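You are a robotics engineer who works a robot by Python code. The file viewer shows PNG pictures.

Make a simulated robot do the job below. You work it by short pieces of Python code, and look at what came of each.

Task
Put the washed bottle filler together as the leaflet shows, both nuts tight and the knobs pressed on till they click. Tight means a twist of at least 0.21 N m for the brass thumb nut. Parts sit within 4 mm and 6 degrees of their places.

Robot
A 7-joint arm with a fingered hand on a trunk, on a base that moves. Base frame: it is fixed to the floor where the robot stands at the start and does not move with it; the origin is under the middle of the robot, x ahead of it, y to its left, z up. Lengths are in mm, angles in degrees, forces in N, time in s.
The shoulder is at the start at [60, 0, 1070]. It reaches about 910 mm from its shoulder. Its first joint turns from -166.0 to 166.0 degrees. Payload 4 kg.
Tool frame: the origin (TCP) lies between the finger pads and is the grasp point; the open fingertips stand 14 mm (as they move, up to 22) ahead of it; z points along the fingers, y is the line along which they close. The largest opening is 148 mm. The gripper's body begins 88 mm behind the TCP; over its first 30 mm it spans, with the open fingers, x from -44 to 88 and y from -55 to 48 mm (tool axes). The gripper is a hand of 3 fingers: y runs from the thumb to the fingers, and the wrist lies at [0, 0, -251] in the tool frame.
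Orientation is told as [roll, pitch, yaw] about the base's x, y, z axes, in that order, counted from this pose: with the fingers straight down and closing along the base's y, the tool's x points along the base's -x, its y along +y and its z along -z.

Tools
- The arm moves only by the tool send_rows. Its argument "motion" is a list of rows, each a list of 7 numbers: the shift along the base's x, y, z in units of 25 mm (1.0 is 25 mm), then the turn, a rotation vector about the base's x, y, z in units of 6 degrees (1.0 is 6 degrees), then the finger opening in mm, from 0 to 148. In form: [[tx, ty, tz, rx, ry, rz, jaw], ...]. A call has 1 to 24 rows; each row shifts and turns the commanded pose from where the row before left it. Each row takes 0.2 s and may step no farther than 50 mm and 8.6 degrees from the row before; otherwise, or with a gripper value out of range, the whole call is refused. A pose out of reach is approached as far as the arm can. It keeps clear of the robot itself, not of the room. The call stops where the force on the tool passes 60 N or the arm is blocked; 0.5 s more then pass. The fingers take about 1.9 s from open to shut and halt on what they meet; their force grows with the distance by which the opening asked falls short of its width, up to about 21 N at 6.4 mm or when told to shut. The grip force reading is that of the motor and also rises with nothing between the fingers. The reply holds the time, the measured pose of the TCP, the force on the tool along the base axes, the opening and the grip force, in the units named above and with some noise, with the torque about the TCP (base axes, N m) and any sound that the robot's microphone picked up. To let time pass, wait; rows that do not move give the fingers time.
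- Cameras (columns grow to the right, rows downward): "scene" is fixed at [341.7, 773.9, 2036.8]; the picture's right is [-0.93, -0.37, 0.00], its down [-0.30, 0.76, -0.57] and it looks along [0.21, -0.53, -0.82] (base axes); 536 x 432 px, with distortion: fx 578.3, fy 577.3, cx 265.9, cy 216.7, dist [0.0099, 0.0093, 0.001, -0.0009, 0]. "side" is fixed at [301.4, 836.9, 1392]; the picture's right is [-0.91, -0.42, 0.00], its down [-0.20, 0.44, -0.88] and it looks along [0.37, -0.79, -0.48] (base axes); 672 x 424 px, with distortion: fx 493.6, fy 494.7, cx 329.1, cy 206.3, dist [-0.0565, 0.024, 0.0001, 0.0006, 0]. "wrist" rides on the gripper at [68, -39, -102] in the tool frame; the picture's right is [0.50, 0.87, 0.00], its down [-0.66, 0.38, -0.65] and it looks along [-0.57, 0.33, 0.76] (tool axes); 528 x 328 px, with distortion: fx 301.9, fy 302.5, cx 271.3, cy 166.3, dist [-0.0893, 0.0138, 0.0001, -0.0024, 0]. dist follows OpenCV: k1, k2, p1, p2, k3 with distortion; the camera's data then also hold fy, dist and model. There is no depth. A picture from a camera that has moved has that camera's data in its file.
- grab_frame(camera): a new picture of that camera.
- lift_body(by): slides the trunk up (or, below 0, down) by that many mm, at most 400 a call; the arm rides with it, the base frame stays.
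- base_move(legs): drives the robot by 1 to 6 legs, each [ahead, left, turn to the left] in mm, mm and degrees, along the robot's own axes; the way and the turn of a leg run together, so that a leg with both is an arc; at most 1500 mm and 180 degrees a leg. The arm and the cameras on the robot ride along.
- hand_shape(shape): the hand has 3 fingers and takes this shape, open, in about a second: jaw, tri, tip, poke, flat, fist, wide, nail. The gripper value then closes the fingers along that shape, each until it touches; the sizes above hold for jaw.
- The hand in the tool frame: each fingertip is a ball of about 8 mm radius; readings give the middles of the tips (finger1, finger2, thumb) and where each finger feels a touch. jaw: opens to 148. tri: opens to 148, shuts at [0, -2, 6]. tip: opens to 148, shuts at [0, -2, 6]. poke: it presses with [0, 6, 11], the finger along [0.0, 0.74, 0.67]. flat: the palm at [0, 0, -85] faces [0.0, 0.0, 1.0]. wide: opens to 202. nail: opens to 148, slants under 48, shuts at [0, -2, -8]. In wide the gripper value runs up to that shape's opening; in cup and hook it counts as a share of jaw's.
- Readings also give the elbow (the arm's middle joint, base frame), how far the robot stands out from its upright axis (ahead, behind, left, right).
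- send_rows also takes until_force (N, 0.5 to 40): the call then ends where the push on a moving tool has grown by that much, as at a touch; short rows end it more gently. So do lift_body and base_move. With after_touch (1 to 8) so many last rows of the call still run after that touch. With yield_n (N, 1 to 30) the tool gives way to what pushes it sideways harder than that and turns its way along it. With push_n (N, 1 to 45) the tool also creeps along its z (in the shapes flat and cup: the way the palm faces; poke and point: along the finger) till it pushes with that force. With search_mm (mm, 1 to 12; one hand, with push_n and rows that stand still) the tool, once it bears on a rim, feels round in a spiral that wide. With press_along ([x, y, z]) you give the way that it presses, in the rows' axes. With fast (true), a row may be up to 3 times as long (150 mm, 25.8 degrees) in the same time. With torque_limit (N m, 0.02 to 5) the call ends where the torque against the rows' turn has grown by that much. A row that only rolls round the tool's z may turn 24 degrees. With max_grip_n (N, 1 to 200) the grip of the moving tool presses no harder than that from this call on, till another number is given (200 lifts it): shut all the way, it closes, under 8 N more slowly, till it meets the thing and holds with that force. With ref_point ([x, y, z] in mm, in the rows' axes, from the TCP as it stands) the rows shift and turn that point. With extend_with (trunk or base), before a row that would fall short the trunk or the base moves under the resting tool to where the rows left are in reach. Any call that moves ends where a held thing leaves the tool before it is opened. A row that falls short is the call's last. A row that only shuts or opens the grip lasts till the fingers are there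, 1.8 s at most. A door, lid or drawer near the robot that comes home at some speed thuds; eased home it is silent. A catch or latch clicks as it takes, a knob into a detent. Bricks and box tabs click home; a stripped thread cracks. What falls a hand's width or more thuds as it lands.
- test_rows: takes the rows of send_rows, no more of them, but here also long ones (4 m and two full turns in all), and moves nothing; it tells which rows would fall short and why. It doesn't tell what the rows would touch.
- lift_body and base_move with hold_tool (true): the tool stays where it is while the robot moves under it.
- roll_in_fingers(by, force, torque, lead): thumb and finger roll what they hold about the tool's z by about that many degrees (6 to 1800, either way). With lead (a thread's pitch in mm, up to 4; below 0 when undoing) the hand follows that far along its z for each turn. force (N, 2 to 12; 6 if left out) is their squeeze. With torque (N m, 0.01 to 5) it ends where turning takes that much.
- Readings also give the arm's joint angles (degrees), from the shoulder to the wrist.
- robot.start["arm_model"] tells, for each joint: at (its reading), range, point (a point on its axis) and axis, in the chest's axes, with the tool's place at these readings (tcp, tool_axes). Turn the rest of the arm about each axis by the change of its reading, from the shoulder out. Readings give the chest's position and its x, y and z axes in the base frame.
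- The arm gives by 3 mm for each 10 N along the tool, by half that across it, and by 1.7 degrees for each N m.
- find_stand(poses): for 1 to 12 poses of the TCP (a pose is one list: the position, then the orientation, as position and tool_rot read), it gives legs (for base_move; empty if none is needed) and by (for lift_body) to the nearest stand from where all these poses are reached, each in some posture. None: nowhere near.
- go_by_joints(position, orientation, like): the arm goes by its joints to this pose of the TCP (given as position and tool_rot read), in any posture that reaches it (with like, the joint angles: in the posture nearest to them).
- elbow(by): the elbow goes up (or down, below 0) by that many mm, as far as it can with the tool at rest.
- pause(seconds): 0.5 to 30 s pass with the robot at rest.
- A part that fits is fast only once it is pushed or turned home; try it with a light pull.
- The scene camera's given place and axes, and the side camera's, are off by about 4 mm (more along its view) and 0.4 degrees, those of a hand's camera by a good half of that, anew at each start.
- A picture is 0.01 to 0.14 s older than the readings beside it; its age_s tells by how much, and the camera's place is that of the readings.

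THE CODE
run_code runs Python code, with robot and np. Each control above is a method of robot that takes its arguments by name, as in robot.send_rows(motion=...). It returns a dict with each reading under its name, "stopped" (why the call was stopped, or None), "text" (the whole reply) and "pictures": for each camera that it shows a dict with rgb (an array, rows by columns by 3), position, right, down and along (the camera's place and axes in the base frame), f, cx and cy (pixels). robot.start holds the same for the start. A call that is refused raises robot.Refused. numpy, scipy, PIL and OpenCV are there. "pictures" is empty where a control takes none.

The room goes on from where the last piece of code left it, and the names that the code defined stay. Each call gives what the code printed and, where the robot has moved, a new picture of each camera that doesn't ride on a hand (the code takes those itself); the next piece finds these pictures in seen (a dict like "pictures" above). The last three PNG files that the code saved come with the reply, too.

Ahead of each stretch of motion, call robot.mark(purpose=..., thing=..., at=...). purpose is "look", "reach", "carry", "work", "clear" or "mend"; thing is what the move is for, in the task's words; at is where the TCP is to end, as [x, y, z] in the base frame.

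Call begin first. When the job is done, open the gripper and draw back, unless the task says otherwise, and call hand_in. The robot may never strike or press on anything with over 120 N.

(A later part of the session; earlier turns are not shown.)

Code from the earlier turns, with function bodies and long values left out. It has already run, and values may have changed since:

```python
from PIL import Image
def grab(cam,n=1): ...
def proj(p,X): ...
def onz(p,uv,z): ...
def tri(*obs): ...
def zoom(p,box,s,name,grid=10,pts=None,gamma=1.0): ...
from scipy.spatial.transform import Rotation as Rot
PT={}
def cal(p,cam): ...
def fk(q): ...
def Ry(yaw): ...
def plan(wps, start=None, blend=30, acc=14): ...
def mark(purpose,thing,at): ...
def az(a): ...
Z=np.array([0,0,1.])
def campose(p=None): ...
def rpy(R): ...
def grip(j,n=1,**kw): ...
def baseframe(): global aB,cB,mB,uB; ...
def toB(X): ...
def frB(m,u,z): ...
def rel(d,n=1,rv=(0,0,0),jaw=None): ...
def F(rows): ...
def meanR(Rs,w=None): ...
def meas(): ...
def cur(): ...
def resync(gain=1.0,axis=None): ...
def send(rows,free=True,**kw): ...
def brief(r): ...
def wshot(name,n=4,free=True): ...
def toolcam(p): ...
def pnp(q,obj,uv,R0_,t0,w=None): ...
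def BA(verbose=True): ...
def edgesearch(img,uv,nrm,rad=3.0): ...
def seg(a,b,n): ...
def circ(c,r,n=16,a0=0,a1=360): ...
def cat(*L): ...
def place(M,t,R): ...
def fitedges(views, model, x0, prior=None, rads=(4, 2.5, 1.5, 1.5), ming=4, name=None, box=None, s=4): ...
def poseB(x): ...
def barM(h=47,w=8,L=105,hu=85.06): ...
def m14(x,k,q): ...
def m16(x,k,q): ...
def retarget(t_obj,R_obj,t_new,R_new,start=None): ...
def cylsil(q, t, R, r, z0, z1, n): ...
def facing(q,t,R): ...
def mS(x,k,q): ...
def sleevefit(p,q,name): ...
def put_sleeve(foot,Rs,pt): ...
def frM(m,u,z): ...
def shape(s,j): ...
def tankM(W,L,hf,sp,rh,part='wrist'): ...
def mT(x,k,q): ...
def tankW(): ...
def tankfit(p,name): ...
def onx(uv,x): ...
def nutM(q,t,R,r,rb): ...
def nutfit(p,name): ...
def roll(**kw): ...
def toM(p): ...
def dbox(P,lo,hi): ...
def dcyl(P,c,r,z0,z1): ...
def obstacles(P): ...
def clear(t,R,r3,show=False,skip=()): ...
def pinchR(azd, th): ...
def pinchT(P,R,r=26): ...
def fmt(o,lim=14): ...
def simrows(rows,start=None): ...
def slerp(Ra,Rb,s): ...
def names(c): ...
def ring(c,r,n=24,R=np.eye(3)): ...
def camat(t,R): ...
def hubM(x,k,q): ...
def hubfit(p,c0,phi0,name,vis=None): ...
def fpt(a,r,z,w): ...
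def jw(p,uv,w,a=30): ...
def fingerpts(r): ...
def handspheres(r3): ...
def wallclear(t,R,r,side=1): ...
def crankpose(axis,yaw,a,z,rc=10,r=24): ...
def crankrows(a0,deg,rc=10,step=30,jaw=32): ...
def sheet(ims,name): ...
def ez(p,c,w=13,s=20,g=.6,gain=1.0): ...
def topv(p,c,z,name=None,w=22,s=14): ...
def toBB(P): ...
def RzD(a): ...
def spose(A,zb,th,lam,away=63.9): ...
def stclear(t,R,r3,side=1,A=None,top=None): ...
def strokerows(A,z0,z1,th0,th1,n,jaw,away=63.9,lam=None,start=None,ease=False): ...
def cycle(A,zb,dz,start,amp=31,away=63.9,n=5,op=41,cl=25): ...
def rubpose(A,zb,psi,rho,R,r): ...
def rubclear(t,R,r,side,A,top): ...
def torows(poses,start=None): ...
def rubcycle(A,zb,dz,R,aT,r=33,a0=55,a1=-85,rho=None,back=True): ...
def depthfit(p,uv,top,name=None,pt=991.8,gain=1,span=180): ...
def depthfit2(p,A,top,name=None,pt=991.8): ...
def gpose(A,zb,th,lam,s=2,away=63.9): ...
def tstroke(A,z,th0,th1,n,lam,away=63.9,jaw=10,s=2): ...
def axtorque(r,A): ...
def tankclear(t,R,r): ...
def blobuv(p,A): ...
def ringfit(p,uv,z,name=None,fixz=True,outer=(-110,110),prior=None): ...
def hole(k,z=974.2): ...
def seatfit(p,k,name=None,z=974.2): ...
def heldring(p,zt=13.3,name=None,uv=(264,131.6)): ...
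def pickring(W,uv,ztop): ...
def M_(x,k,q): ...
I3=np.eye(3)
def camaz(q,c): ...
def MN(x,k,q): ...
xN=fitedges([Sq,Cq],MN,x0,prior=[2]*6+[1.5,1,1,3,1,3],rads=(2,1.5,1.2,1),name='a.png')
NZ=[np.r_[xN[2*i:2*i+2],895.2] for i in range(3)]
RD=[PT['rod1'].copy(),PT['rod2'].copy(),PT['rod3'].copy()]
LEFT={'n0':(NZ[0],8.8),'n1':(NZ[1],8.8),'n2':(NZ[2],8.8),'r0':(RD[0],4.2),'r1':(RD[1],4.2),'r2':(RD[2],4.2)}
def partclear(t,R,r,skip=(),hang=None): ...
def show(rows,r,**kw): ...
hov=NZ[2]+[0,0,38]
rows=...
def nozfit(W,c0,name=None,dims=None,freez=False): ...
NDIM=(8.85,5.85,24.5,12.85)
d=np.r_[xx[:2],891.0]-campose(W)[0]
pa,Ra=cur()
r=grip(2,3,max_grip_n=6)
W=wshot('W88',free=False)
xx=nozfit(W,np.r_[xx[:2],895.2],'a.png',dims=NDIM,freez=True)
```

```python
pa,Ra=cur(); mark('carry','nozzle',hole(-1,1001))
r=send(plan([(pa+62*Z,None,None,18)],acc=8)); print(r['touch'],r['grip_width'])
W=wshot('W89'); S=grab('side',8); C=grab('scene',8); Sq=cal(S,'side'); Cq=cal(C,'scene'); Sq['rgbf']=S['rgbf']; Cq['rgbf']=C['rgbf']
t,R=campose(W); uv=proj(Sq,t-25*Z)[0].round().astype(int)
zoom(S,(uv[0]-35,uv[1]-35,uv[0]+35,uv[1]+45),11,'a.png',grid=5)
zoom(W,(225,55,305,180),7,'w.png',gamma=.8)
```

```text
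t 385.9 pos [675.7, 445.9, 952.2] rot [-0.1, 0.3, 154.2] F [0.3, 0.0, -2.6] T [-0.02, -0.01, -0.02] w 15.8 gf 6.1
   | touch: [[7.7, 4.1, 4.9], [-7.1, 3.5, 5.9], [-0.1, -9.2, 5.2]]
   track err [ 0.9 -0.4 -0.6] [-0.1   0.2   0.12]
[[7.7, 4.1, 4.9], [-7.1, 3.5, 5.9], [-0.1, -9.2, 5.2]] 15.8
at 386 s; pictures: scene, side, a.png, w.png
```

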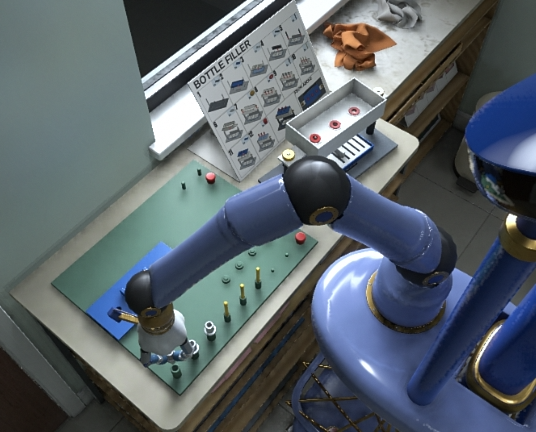

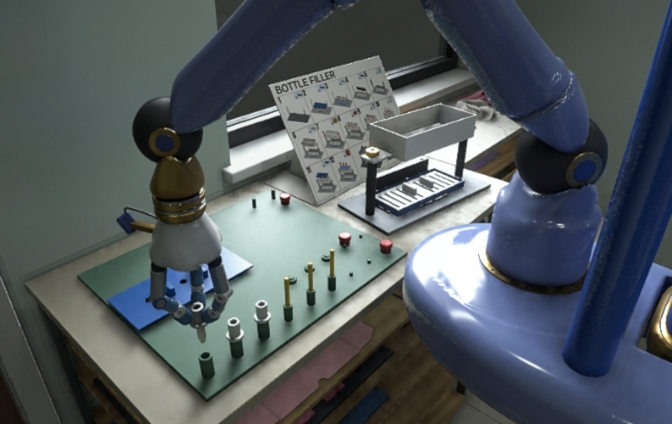

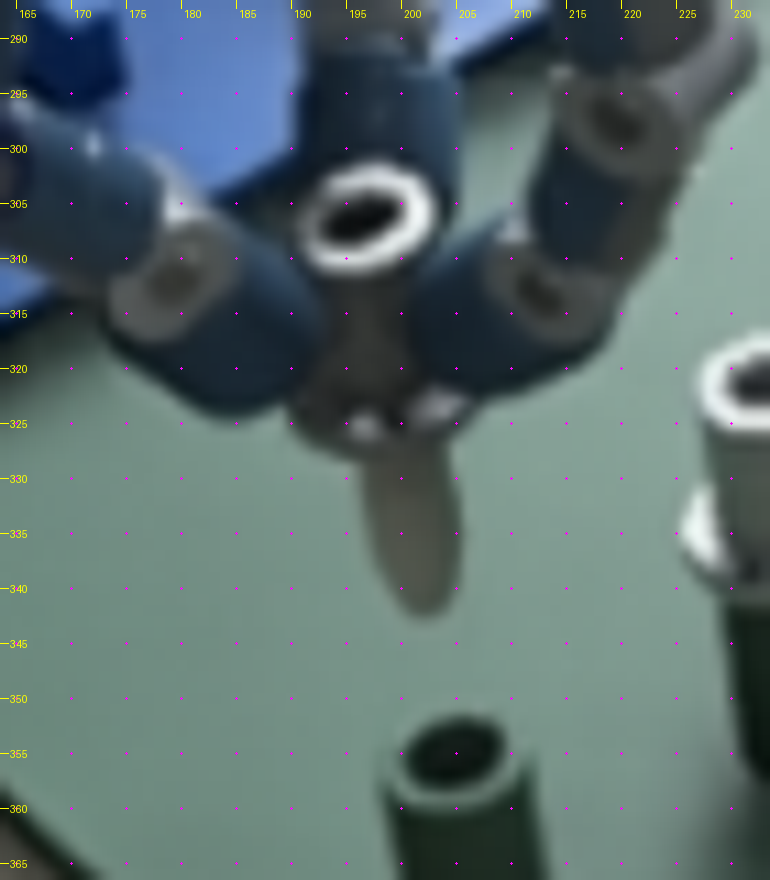

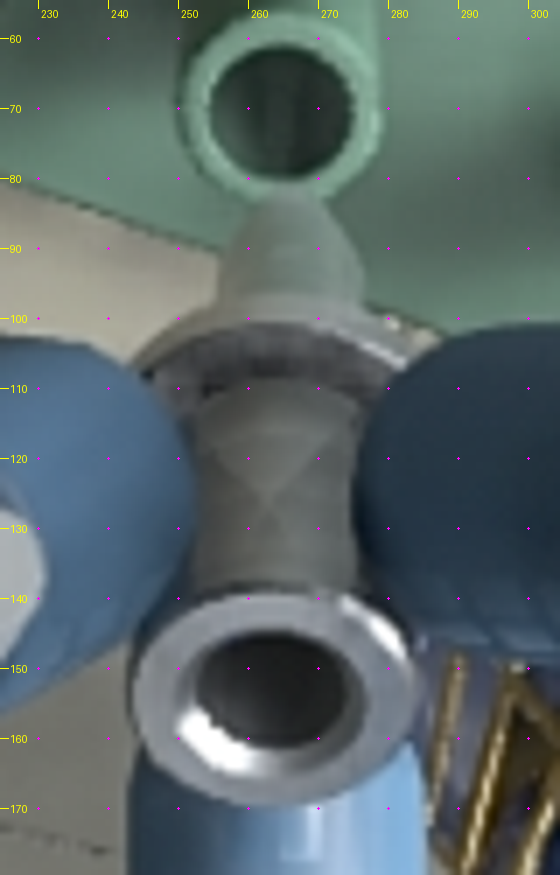

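```python
Wq=cal(W,'wrist'); Wq['rgbf']=W['rgbf']
tip_,e=tri((Sq,(202,340.7)),(Wq,(265.3,86))); top_,e2=tri((Sq,(196.8,306.3)),(Wq,(263.6,154))); print(tip_-t,e,top_-t,e2,np.linalg.norm(tip_-top_))
def nozmodel(q,top,Rn,L=62.5):
    c=Rn.T@(q['position']-top); a=np.degrees(np.arctan2(c[1],c[0]))
    return place(cat(circ((0,0,0),8.7,20),circ((0,0,0),5.85,16),circ((0,0,-24.5),12.85,8,a-30,a+30),circ((0,0,-27.5),12.85,8,a-35,a+35),cylsil(q,top,Rn,6.0,-44,-49,3),circ((0,0,-L),3.3,7,a-60,a+60)),top,Rn)
def heldnoz(W,name=None,L=62.5):
    t,R=campose(W); q=cal(W,'wrist'); q['rgbf']=W['rgbf']
    c0=onz(q,(263.6,154),t[2]+4.0)
    x=fitedges([q],lambda x,k,q: nozmodel(q,x[:3],Rot.from_rotvec(np.radians([x[3],x[4],0])).as_matrix(),L),[*c0,0,0],prior=[2,2,1,2,2],rads=(2.5,1.5,1.2),name=name)
    Rn=Rot.from_rotvec(np.radians([x[3],x[4],0])).as_matrix(); print('top',(x[:3]-t).round(1),'tip',(x[:3]-L*Rn[:,2]-t).round(1)); return x[:3],Rn
top,Rn=heldnoz(W,'a.png')
del LEFT['n2']
pa,Ra=cur(); hv=hole(-1,1075)
rows=plan([(pa+[4,-10,40],None,None,35),(np.array([640,200,1075.]),None,None,47),(np.array([585,-90,1105.]),None,None,47),(hole(-1,1105)+20*uB,None,None,40),(hv,None,None,22)],acc=11)
show(rows,15,hang=(60,6))
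```

```text
[  1.10295008  -0.28107035 -59.4150876 ] [array([ 0.11, -0.07]), array([-0.23, -0.18])] [-0.3291357  -0.20959537  3.58168607] [array([ 0.05, -0.04]), array([-0.14, -0.11])] 63.01308968812988
fit [673.94 445.2  956.55  -0.58  -2.36] sd [0.26 0.06 0.35 0.15 0.21] n 65 med 0.27 out 2
top [-0.9 -0.2  3.9] tip [  1.7  -0.9 -58.5]
[675. 443. 964.] 154.0 2 ('n1', 38.3)
[677. 436. 984.] 154.0 2 ('n1', 44.4)
[ 674.  410. 1002.] 154.0 2 ('n1', 48.3)
[ 668.  370. 1016.] 154.0 2 ('n1', 63.3)
[ 661.  327. 1031.] 154.0 2 ('r2', 71.7)
[ 654.  284. 1046.] 154.0 2 ('r2', 75.9)
[ 647.  241. 1061.] 154.0 2 ('r1', 92.5)
[ 639.  197. 1074.] 154.0 2 ('r0', 108.1)
[ 631.  152. 1080.] 154.0 2 ('r0', 115.8)
[ 622.  107. 1085.] 154.0 2 ('r0', 136.6)
[ 614.   62. 1089.] 154.0 2 ('post', 129.6)
[ 605.   17. 1094.] 154.0 2 ('post', 91.5)
[ 597.  -28. 1099.] 154.0 2 ('post', 62.7)
[ 588.  -73. 1103.] 154.0 2 ('tank', 39.7)
[ 579. -112. 1105.] 154.0 2 ('tank', 22.0)
[ 569. -150. 1105.] 154.0 2 ('tank', 22.0)
[ 559. -187. 1105.] 154.0 2 ('tank', 22.0)
[ 548. -225. 1105.] 154.0 2 ('tank', 22.0)
[ 539. -258. 1105.] 154.0 2 ('tank', 22.0)
[ 533. -280. 1097.] 154.0 2 ('tank', 14.5)
[ 528. -290. 1082.] 154.0 2 ('tank', -0.5)
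[ 526. -295. 1075.] 154.0 2 ('tank', -8.0)
22 every row is in reach
fingertips at the last pose, as now bent (base frame): [[534.0, -306.0, 1070.0], [511.0, -294.0, 1069.0], [532.0, -280.0, 1070.0]]
at 386 s; pictures: scene, side, a.png
```

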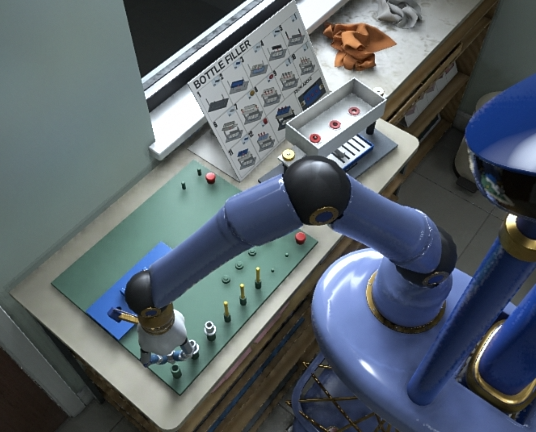

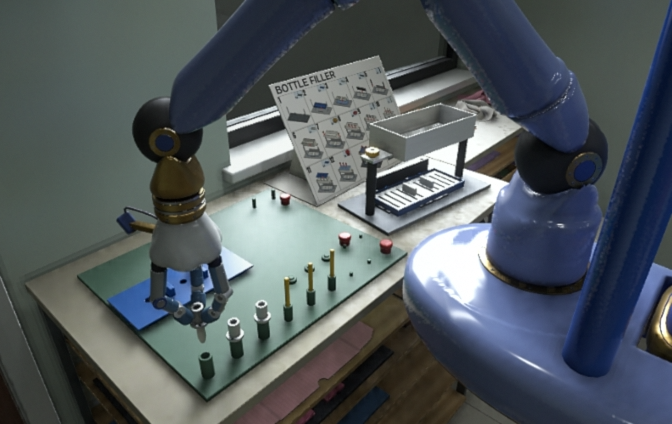

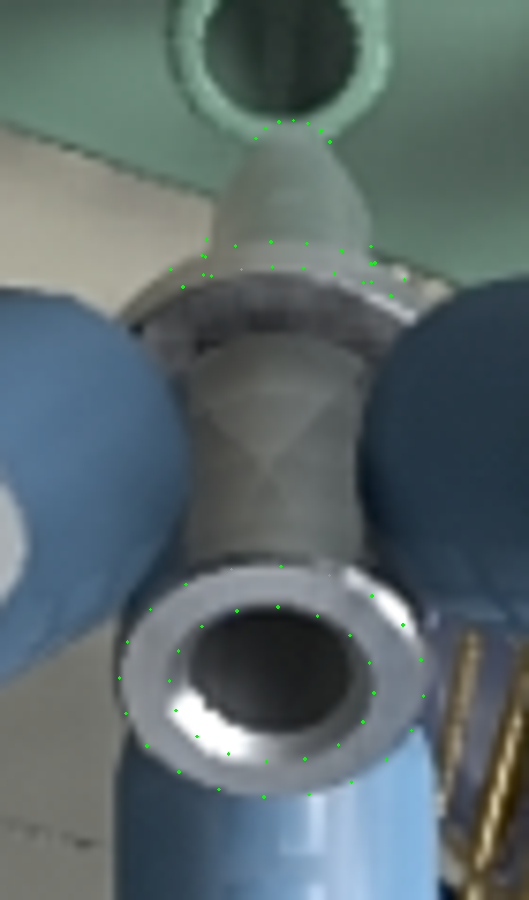

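```python
r=send(rows); print(r['touch'],r['grip_width'])
W=wshot('W90'); top,Rn=heldnoz(W,'b.png',L=63.5); t=campose(W)[0]
q_=cal(W,'wrist'); q_['rgbf']=W['rgbf']
def ringseat(W,k,name=None):
    q=cal(W,'wrist'); q['rgbf']=W['rgbf']; c0=hole(k,978.2); a=camaz(q,c0)
    x=fitedges([q],lambda x,k,q: cat(circ((x[0],x[1],978.2),6.65,20,a-140,a+140),circ((x[0],x[1],977.9),13.8,8,a+70,a+120),circ((x[0],x[1],977.9),13.8,8,a-120,a-70)),c0[:2],prior=[3,3],rads=(2.5,1.5,1.2),name=name); return np.r_[x,978.2]
s_=ringseat(W,-1,'a.png'); tip=top-63.5*Rn[:,2]; print(s_,tip,s_-tip,t)
Image.fromarray(W['rgb']).resize((1056,656),Image.BICUBIC).save('w.png')
```

```text
t 390.8 pos [526.6, -294.4, 1072.2] rot [0.0, -0.1, 154.1] F [0.1, 0.1, -1.6] T [-0.01, 0.0, 0.0] w 16.4 gf 5.9
   | touch: [[7.5, 3.9, 4.7], [-6.6, 5.1, 5.4], [-0.2, -9.5, 4.6]]
   track err [ 0.9 -0.1 -1.9] [ 0.   -0.19  0.04]
[[7.5, 3.9, 4.7], [-6.6, 5.1, 5.4], [-0.2, -9.5, 4.6]] 16.4
fit [ 525.8  -295.35 1077.68   -0.25   -0.94] sd [0.28 0.07 0.37 0.19 0.22] n 65 med 0.36 out 2
top [-0.4 -0.6  4.1] tip [  0.6  -0.8 -59.4]
fit [ 525.53 -294.89] sd [0.11 0.1 ] n 36 med 0.33 out 1
[ 525.53150757 -294.88509163  978.2       ] [ 526.83355673 -295.62210258 1014.19238496] [ -1.30204916   0.73701095 -35.99238496] [ 526.22521034 -294.78896284 1073.54829114]
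at 391 s; pictures: scene, side, b.png, a.png, w.png
```

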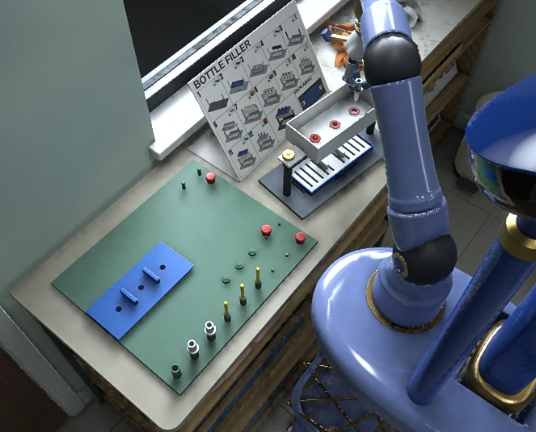

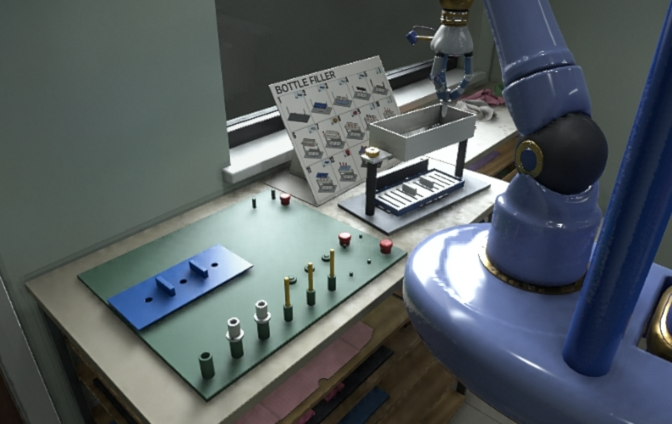

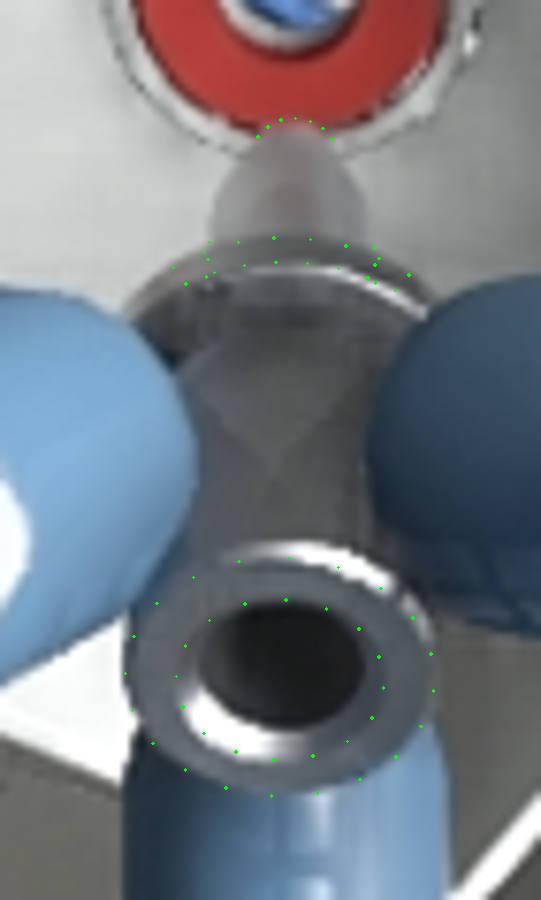

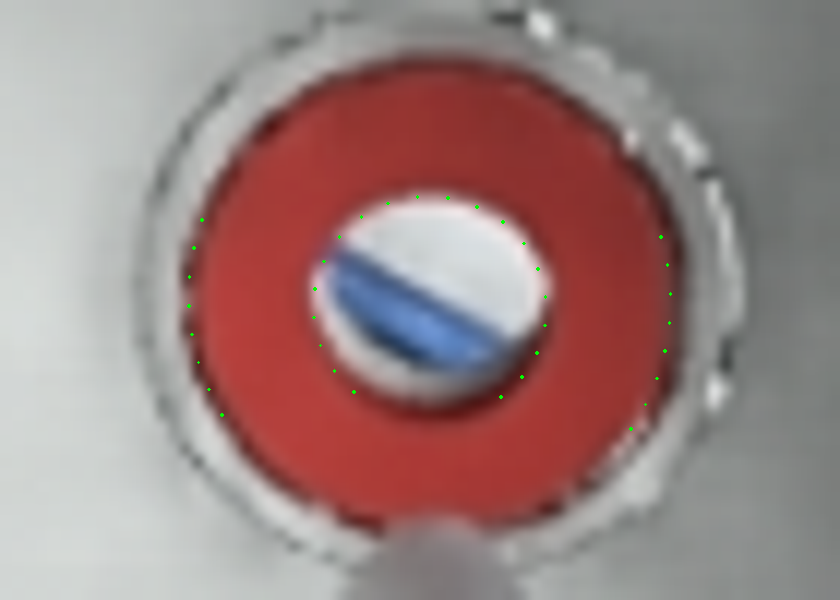

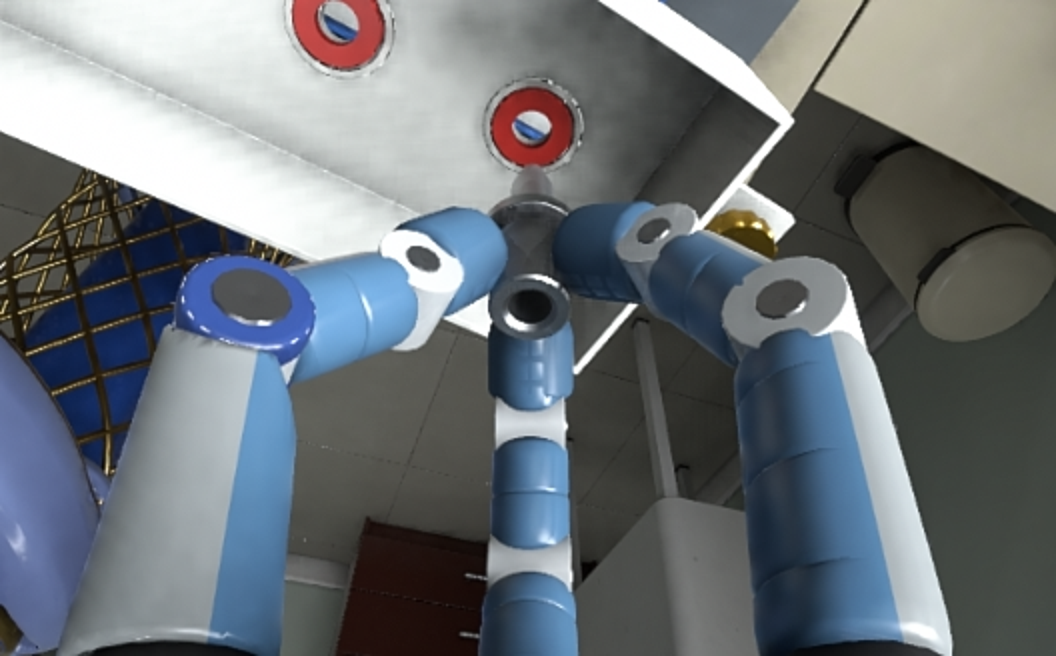

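```python
mid=top-45*Rn[:,2]; d=s_-mid; d[2]=-31
pa,Ra=cur(); mark('carry','nozzle',pa+d-41*Z)
send(plan([(pa+d,None,None,14)],acc=9),free=False)
r=send(rel([0,0,-35],7)+rel([0,0,-10],4),until_force=3); print(r['stopped'],r['touch'])
W=wshot('W91',free=False); print(campose(W)[0]); Image.fromarray(W['rgb']).resize((1056,656),Image.BICUBIC).save('w.png')
```

```text
t 392.0 pos [524.7, -293.1, 1044.4] rot [0.1, 0.0, 154.1] F [0.4, -0.6, 0.0] T [-0.01, 0.0, 0.0] w 16.4 gf 6.1
   | touch: [[7.6, 4.0, 5.0], [-7.5, 4.6, 4.8], [0.2, -9.0, 5.0]]
t 395.2 pos [524.4, -292.8, 1001.2] rot [0.1, 0.0, 154.1] F [-0.3, 0.1, 1.1] T [-0.03, -0.02, -0.01] w 16.2 gf 6.3
   | touch: [[7.5, 5.1, 6.0], [-6.9, 3.0, 4.6], [-0.6, -8.7, 4.8]]
   | stopped in row 11: the force on the tool changed by as much as was asked; the commanded pose now lies on the row's line, as far along as the tool got
stopped in row 11: the force on the tool changed by as much as was asked; the commanded pose now lies on the row's line, as far along as the tool got [[7.5, 5.1, 6.0], [-6.9, 3.0, 4.6], [-0.6, -8.7, 4.8]]
[ 525.22907951 -293.24164115 1000.9789186 ]
at 395 s; pictures: scene, side, w.png
```

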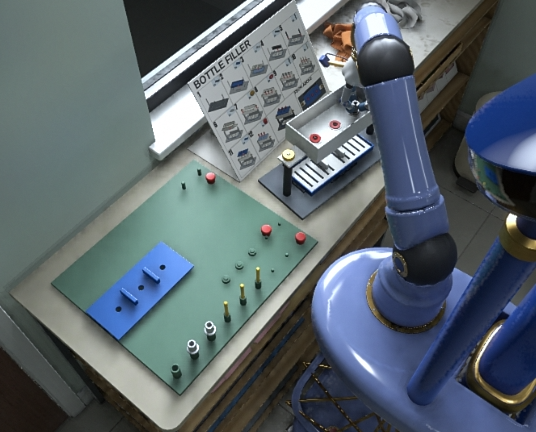

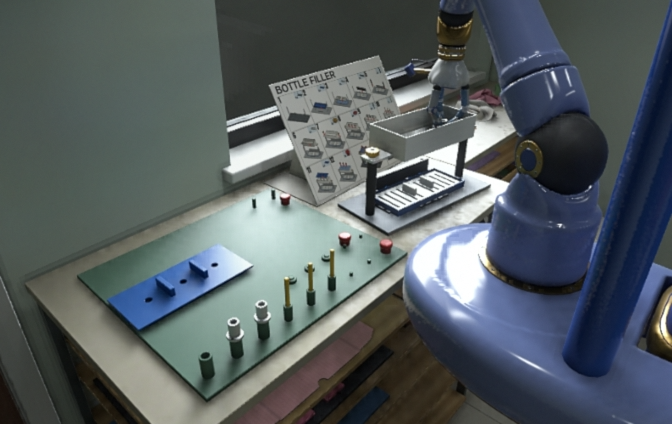

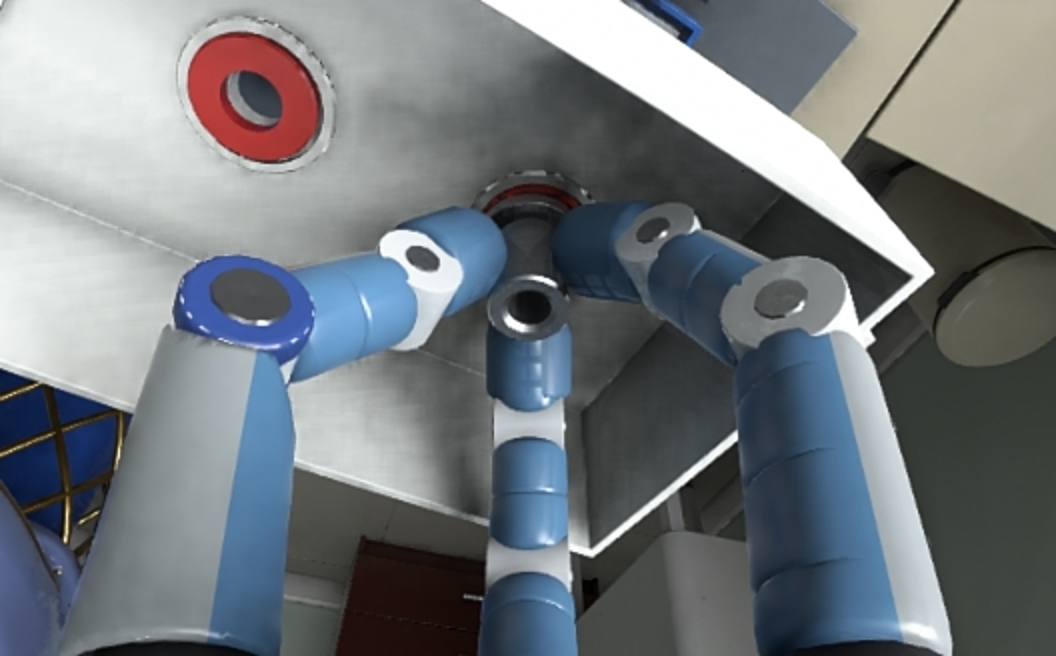

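```python
def tonozzle(i,yaw=-206):
    pa,Ra=cur(); hov=NZ[i]+[0,0,38]
    mark('clear','nozzle',np.r_[pa[:2],1040])
    grip(24,2)
    send(plan([(np.r_[pa[:2],1040],None,None,20)],acc=10))
    W=wshot('Wn%d'%i); Image.fromarray(W['rgb']).resize((1056,656),Image.BICUBIC).save('b.png')
    pa,Ra=cur()
    rows=plan([(np.r_[pa[:2],1064],None,None,30),(np.array([605,-50,1064.]),None,26,47),(hov+[0,-60,65],yaw,26,47),(hov+[0,0,25],yaw,26,35),(hov,yaw,26,22)],acc=12)
    cl=[partclear(p,R,21) for p,R,j in simrows(rows)][2:]; print(min(cl,key=lambda c:c[1]),len(rows)); assert min(c[1] for c in cl)>12
    mark('reach','nozzle',NZ[i]-[0,0,4]); send(rows)
    W=wshot('Wnh%d'%i); xx=nozfit(W,NZ[i],'a.png',dims=NDIM); print(xx[:3]-campose(W)[0]); return W,xx
W,xx=tonozzle(1)
```

```text
t 396.5 pos [524.4, -292.8, 1000.7] rot [0.1, 0.0, 154.1] F [-0.3, 0.0, 0.6] T [0.01, -0.01, 0.02] w 25.1 gf 0.0
   | mean force: [0.02, -0.12, 0.67]
   tips [[16.6, 9.7, 5.4], [-17.0, 10.7, 5.3], [0.6, -19.7, 5.4]]
t 397.8 pos [523.9, -294.2, 1038.2] rot [0.1, 0.0, 154.1] F [-0.2, -0.5, -0.2] T [-0.02, 0.0, -0.03] w 25.5 gf 0.0
   track err [-0.8 -0.4 -1.6] [ 0.12 -0.06  0.01]
('tank', 25.5) 20
t 402.3 pos [656.4, 397.8, 931.0] rot [0.1, 0.0, 154.1] F [-0.1, 0.2, 0.5] T [0.01, -0.04, 0.02] w 27.5 gf 0.0
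   track err [-1.   1.5 -1.8] [ 0.11 -0.    0.11]
fit [658.11 394.22 895.2    8.85   5.85  24.5   12.85] sd [0.06 0.05 0.01 0.01 0.01 0.01 0.01] n 68 med 0.31 out 2
[  1.13151053  -2.51578137 -36.61276712]
at 402 s; pictures: scene, side, b.png, a.png
```

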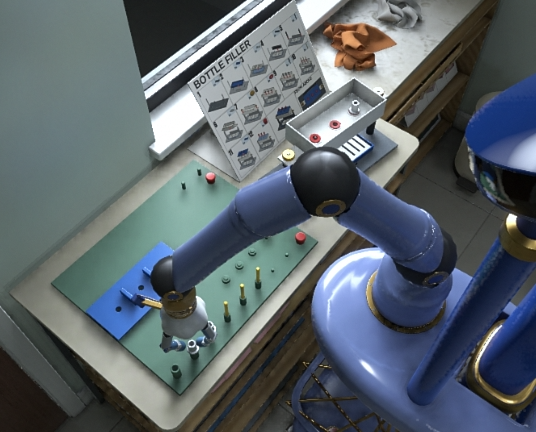

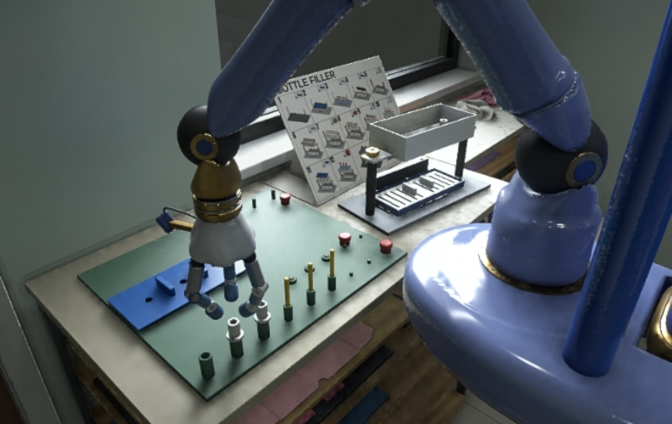

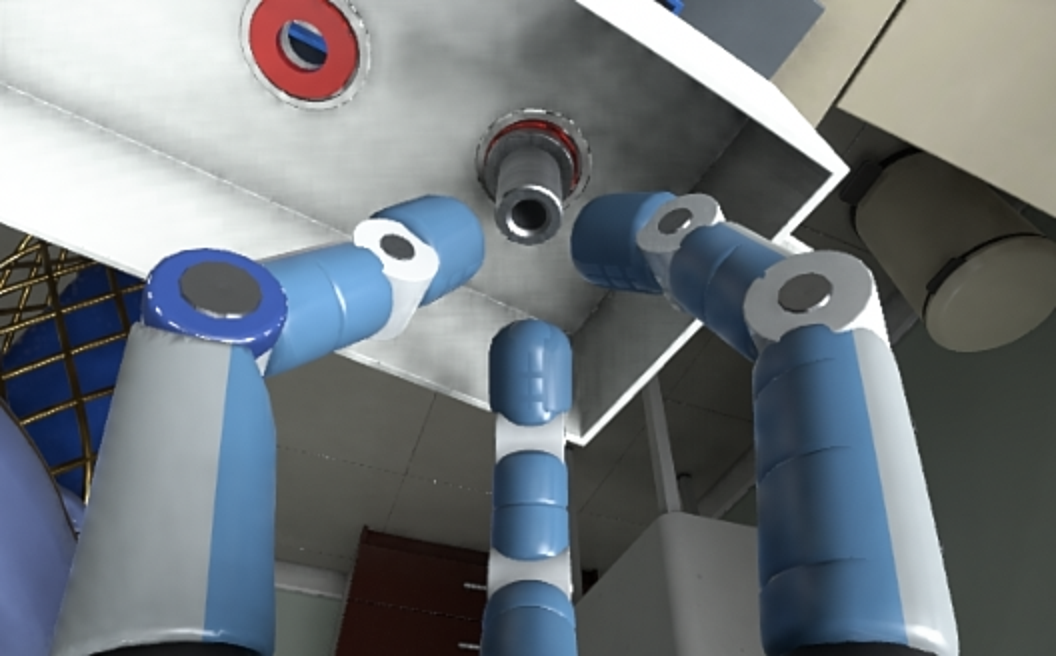

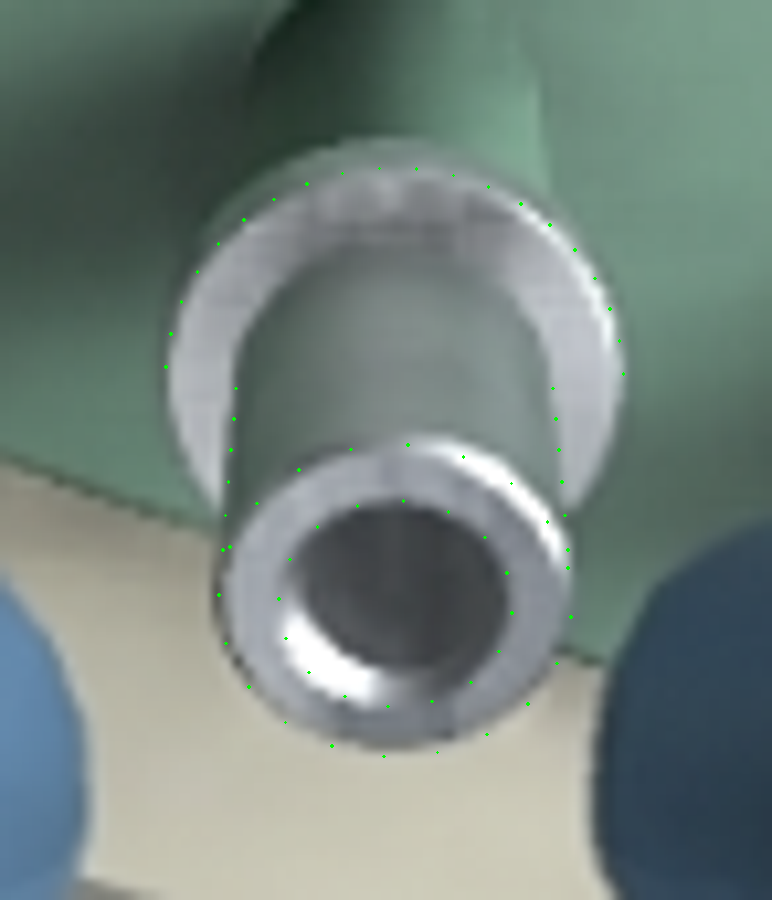

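```python
def carrynoz(W,xx,i,k,yaw):
    d=np.r_[xx[:2],890.7]-campose(W)[0]; d[:2]-=.8*az(4)[:2]
    pa,Ra=cur(); mark('reach','nozzle',pa+d)
    send(plan([(pa+d,None,None,16)],acc=9),free=False)
    r=grip(2,3,max_grip_n=6); print(r['touch'],r['grip_width'],r['ft_force'])
    assert 14<r['grip_width']<18.5 and all(t is not None for t in r['touch'])
    del LEFT['n%d'%i]
    pa,Ra=cur(); mark('carry','nozzle',hole(k,1001))
    rows=plan([(pa+62*Z,None,None,20),(pa+[6,-10,105],None,None,38),(np.array([636,170,1078.]),(yaw-206)/2,None,47),(np.array([598,-70,1105.]),yaw,None,47),(hole(k,1105)+15*uB,yaw,None,40),(hole(k,1072),yaw,None,22)],acc=11)
    cl=[partclear(p,R,15,hang=(60,6)) for p,R,j in simrows(rows)][:-3]; print(min(cl,key=lambda c:c[1]),len(rows)); assert min(c[1] for c in cl)>12
    print([ (p-pa).round(1) for p,R,j in simrows(rows)[:5]])
    r=send(rows); print(r['touch'],r['grip_width'])
    W=wshot('Wnc%d'%i); top,Rn=heldnoz(W,'b.png',L=63.5); s_=ringseat(W,k,'a.png'); print(s_,s_-(top-63.5*Rn[:,2]),campose(W)[0])
    Image.fromarray(W['rgb']).resize((1056,656),Image.BICUBIC).save('w.png')
    return W,top,Rn,s_
W,top,Rn,s_=carrynoz(W,xx,1,0,-206)
```

```text
t 403.4 pos [657.8, 393.9, 891.2] rot [0.1, 0.0, 154.1] F [-0.9, -0.1, -0.2] T [-0.01, 0.0, 0.0] w 27.5 gf 0.0
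t 404.6 pos [657.9, 394.1, 890.9] rot [0.1, 0.0, 154.1] F [1.0, 0.1, -0.5] T [0.01, 0.04, 0.01] w 15.3 gf 6.0
   | mean force: [0.17, 0.08, 0.17]
   | touch: [[7.3, 2.5, 5.5], [-7.3, 5.0, 4.9], [0.5, -9.2, 5.2]]
   tips [[11.7, 6.5, 5.1], [-12.9, 6.9, 5.4], [-0.2, -15.1, 6.7]]
[[7.3, 2.5, 5.5], [-7.3, 5.0, 4.9], [0.5, -9.2, 5.2]] 15.3 [1.0, 0.1, -0.5]
('tank', 22.0) 22
[array([ 0. ,  0. , 11.4]), array([ 0. ,  0. , 30.6]), array([ 0.2, -0.3, 50.2]), array([ 1.5, -2.5, 70.7]), array([  4.5, -11.3,  98.3])]
t 409.4 pos [557.5, -231.2, 1072.1] rot [0.0, 0.0, 154.1] F [-0.8, 0.0, -0.9] T [-0.03, 0.01, -0.03] w 15.3 gf 6.5
   | touch: [[6.5, 3.9, 5.2], [-8.2, 3.7, 6.2], [0.3, -10.2, 4.9]]
   track err [1.4 0.3 0.3] [ 0.01 -0.02  0.07]
[[6.5, 3.9, 5.2], [-8.2, 3.7, 6.2], [0.3, -10.2, 4.9]] 15.3
fit [ 556.94 -230.98 1076.74   -1.08   -0.82] sd [0.29 0.06 0.39 0.14 0.19] n 64 med 0.28 out 2
top [-0.3  0.8  4.5] tip [  0.6  -0.4 -59. ]
fit [ 556.86 -233.11] sd [0.11 0.1 ] n 36 med 0.66 out 1
[ 556.85538829 -233.11027532  978.2       ] [ -0.99135503  -0.93447879 -35.05726894] [ 557.27929151 -231.8117069  1072.25675837]
at 409 s; pictures: scene, side, b.png, a.png, w.png
```

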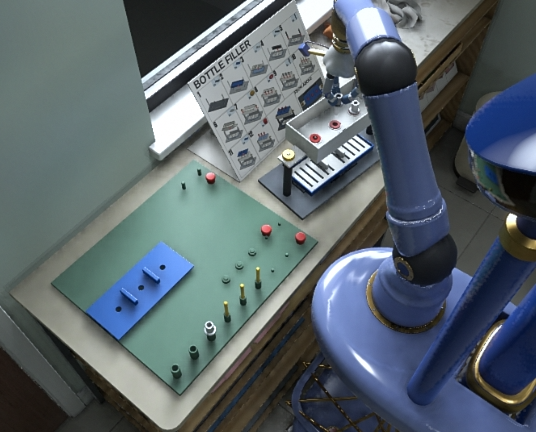

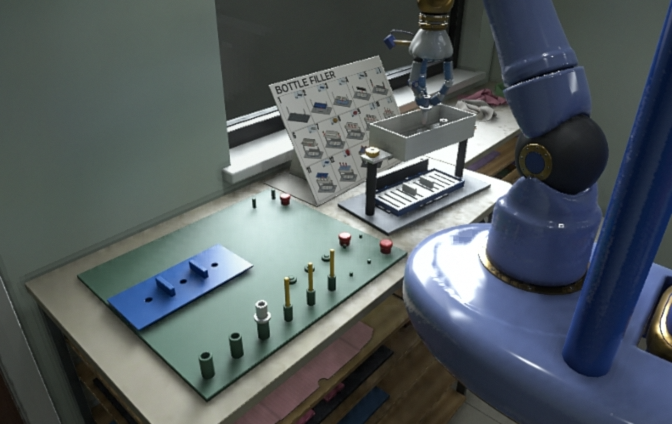

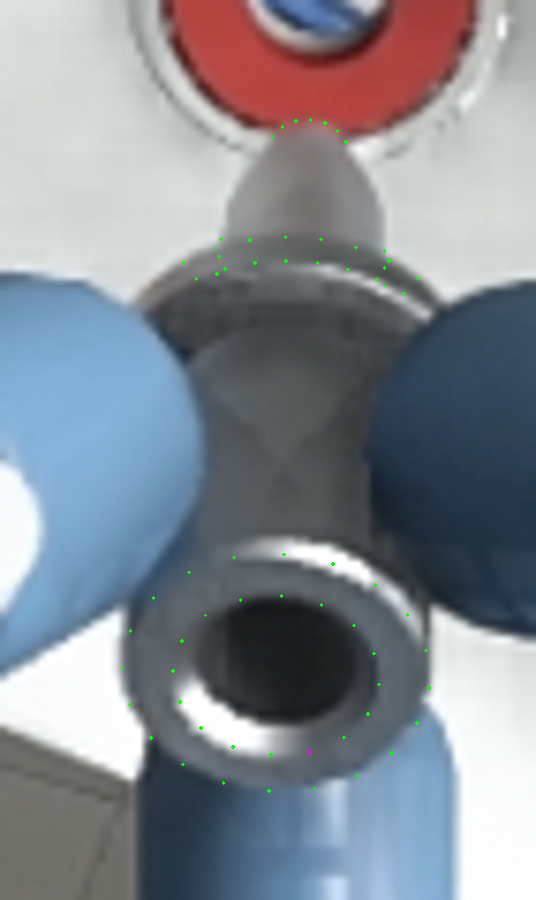

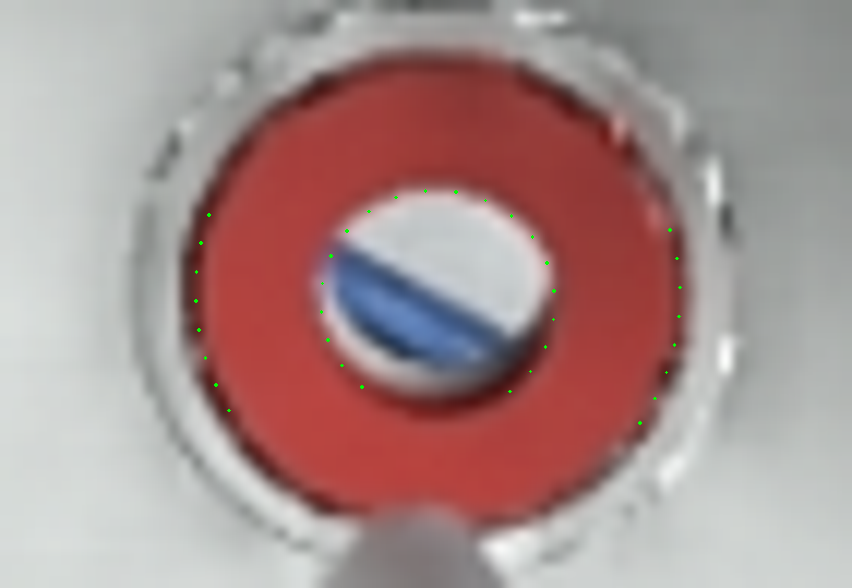

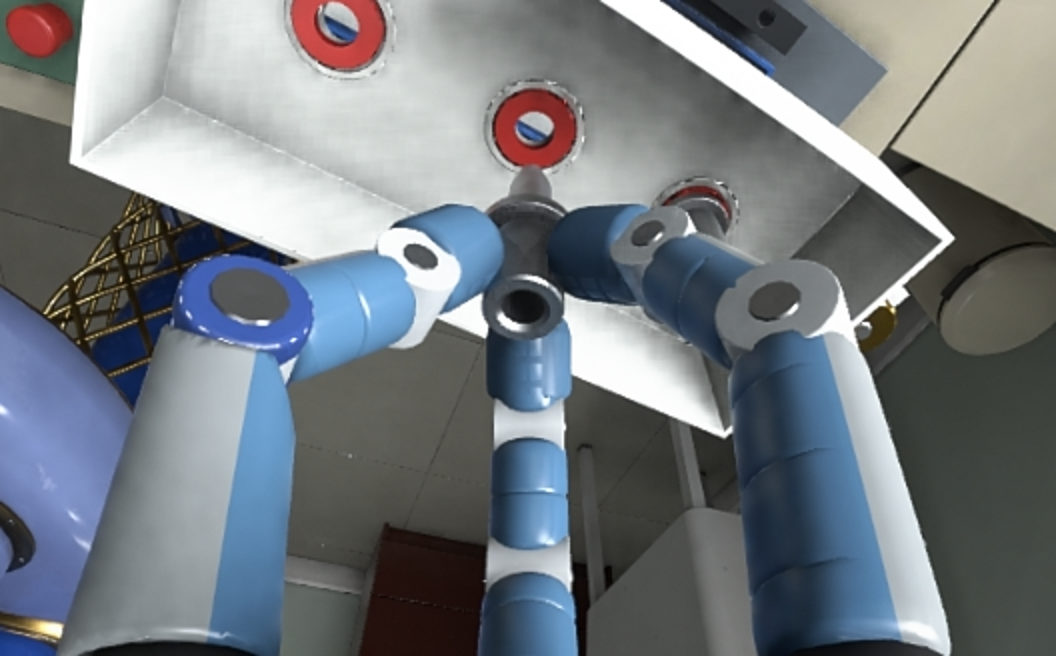

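```python
def setnoz(W,top,Rn,s_):
    mid=top-45*Rn[:,2]; d=s_-mid; d[2]=1043-campose(W)[0][2]
    pa,Ra=cur(); mark('carry','nozzle',pa+d-42*Z)
    send(plan([(pa+d,None,None,14)],acc=9),free=False)
    r=send(rel([0,0,-35],7)+rel([0,0,-12.5],5),until_force=3); print(r['stopped'],r['touch'])
    W=wshot('Wtmp',free=False); t=campose(W)[0]; print(t); Image.fromarray(W['rgb']).resize((1056,656),Image.BICUBIC).save('w.png')
    return bool(r['stopped']) and t[2]<1003
ok=setnoz(W,top,Rn,s_)
if ok: W,xx=tonozzle(0)
```

```text
t 410.4 pos [556.2, -233.2, 1042.6] rot [0.0, -0.1, 154.1] F [1.3, -0.5, -0.8] T [0.02, -0.03, -0.03] w 15.3 gf 5.4
   | touch: [[6.9, 4.1, 5.5], [-8.2, 3.7, 5.7], [-0.6, -10.5, 5.0]]
t 413.3 pos [555.1, -232.3, 1001.1] rot [0.1, 0.0, 154.1] F [-0.2, -0.5, 0.6] T [-0.02, -0.01, 0.04] w 17.1 gf 5.8
   | touch: [[6.9, 4.3, 5.0], [-7.0, 3.8, 5.7], [0.1, -9.5, 5.2]]
   | stopped in row 12: the force on the tool changed by as much as was asked; the commanded pose now lies on the row's line, as far along as the tool got
stopped in row 12: the force on the tool changed by as much as was asked; the commanded pose now lies on the row's line, as far along as the tool got [[6.9, 4.3, 5.0], [-7.0, 3.8, 5.7], [0.1, -9.5, 5.2]]
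[ 555.94703415 -232.60948344 1000.96339391]
t 414.7 pos [555.2, -232.3, 1001.0] rot [0.1, 0.0, 154.1] F [-1.0, 0.4, 0.7] T [0.01, 0.02, 0.01] w 26.1 gf 0.0
   | mean force: [0.11, -0.16, 0.28]
   tips [[16.5, 10.3, 4.4], [-16.7, 9.6, 6.2], [-0.1, -20.6, 4.6]]
t 415.9 pos [556.8, -232.4, 1039.8] rot [0.1, 0.0, 154.1] F [0.1, 1.4, -0.4] T [0.0, 0.0, 0.02] w 24.1 gf 0.1
   track err [ 0.7  0.3 -0.2] [0.04 0.04 0.09]
('tank', 25.5) 18
t 419.8 pos [642.8, 343.3, 933.6] rot [-0.1, 0.0, 153.6] F [0.2, 0.3, -0.3] T [0.01, 0.0, -0.02] w 26.0 gf 0.1
   track err [ 1.2  0.1 -0.3] [-0.09  0.03 -0.43]
fit [642.23 343.12 895.2    8.85   5.85  24.5   12.85] sd [0.07 0.05 0.01 0.01 0.01 0.01 0.01] n 68 med 0.35 out 1
[ -0.35043476  -1.07532235 -37.76052887]
at 420 s; pictures: scene, side, w.png, b.png, a.png
```

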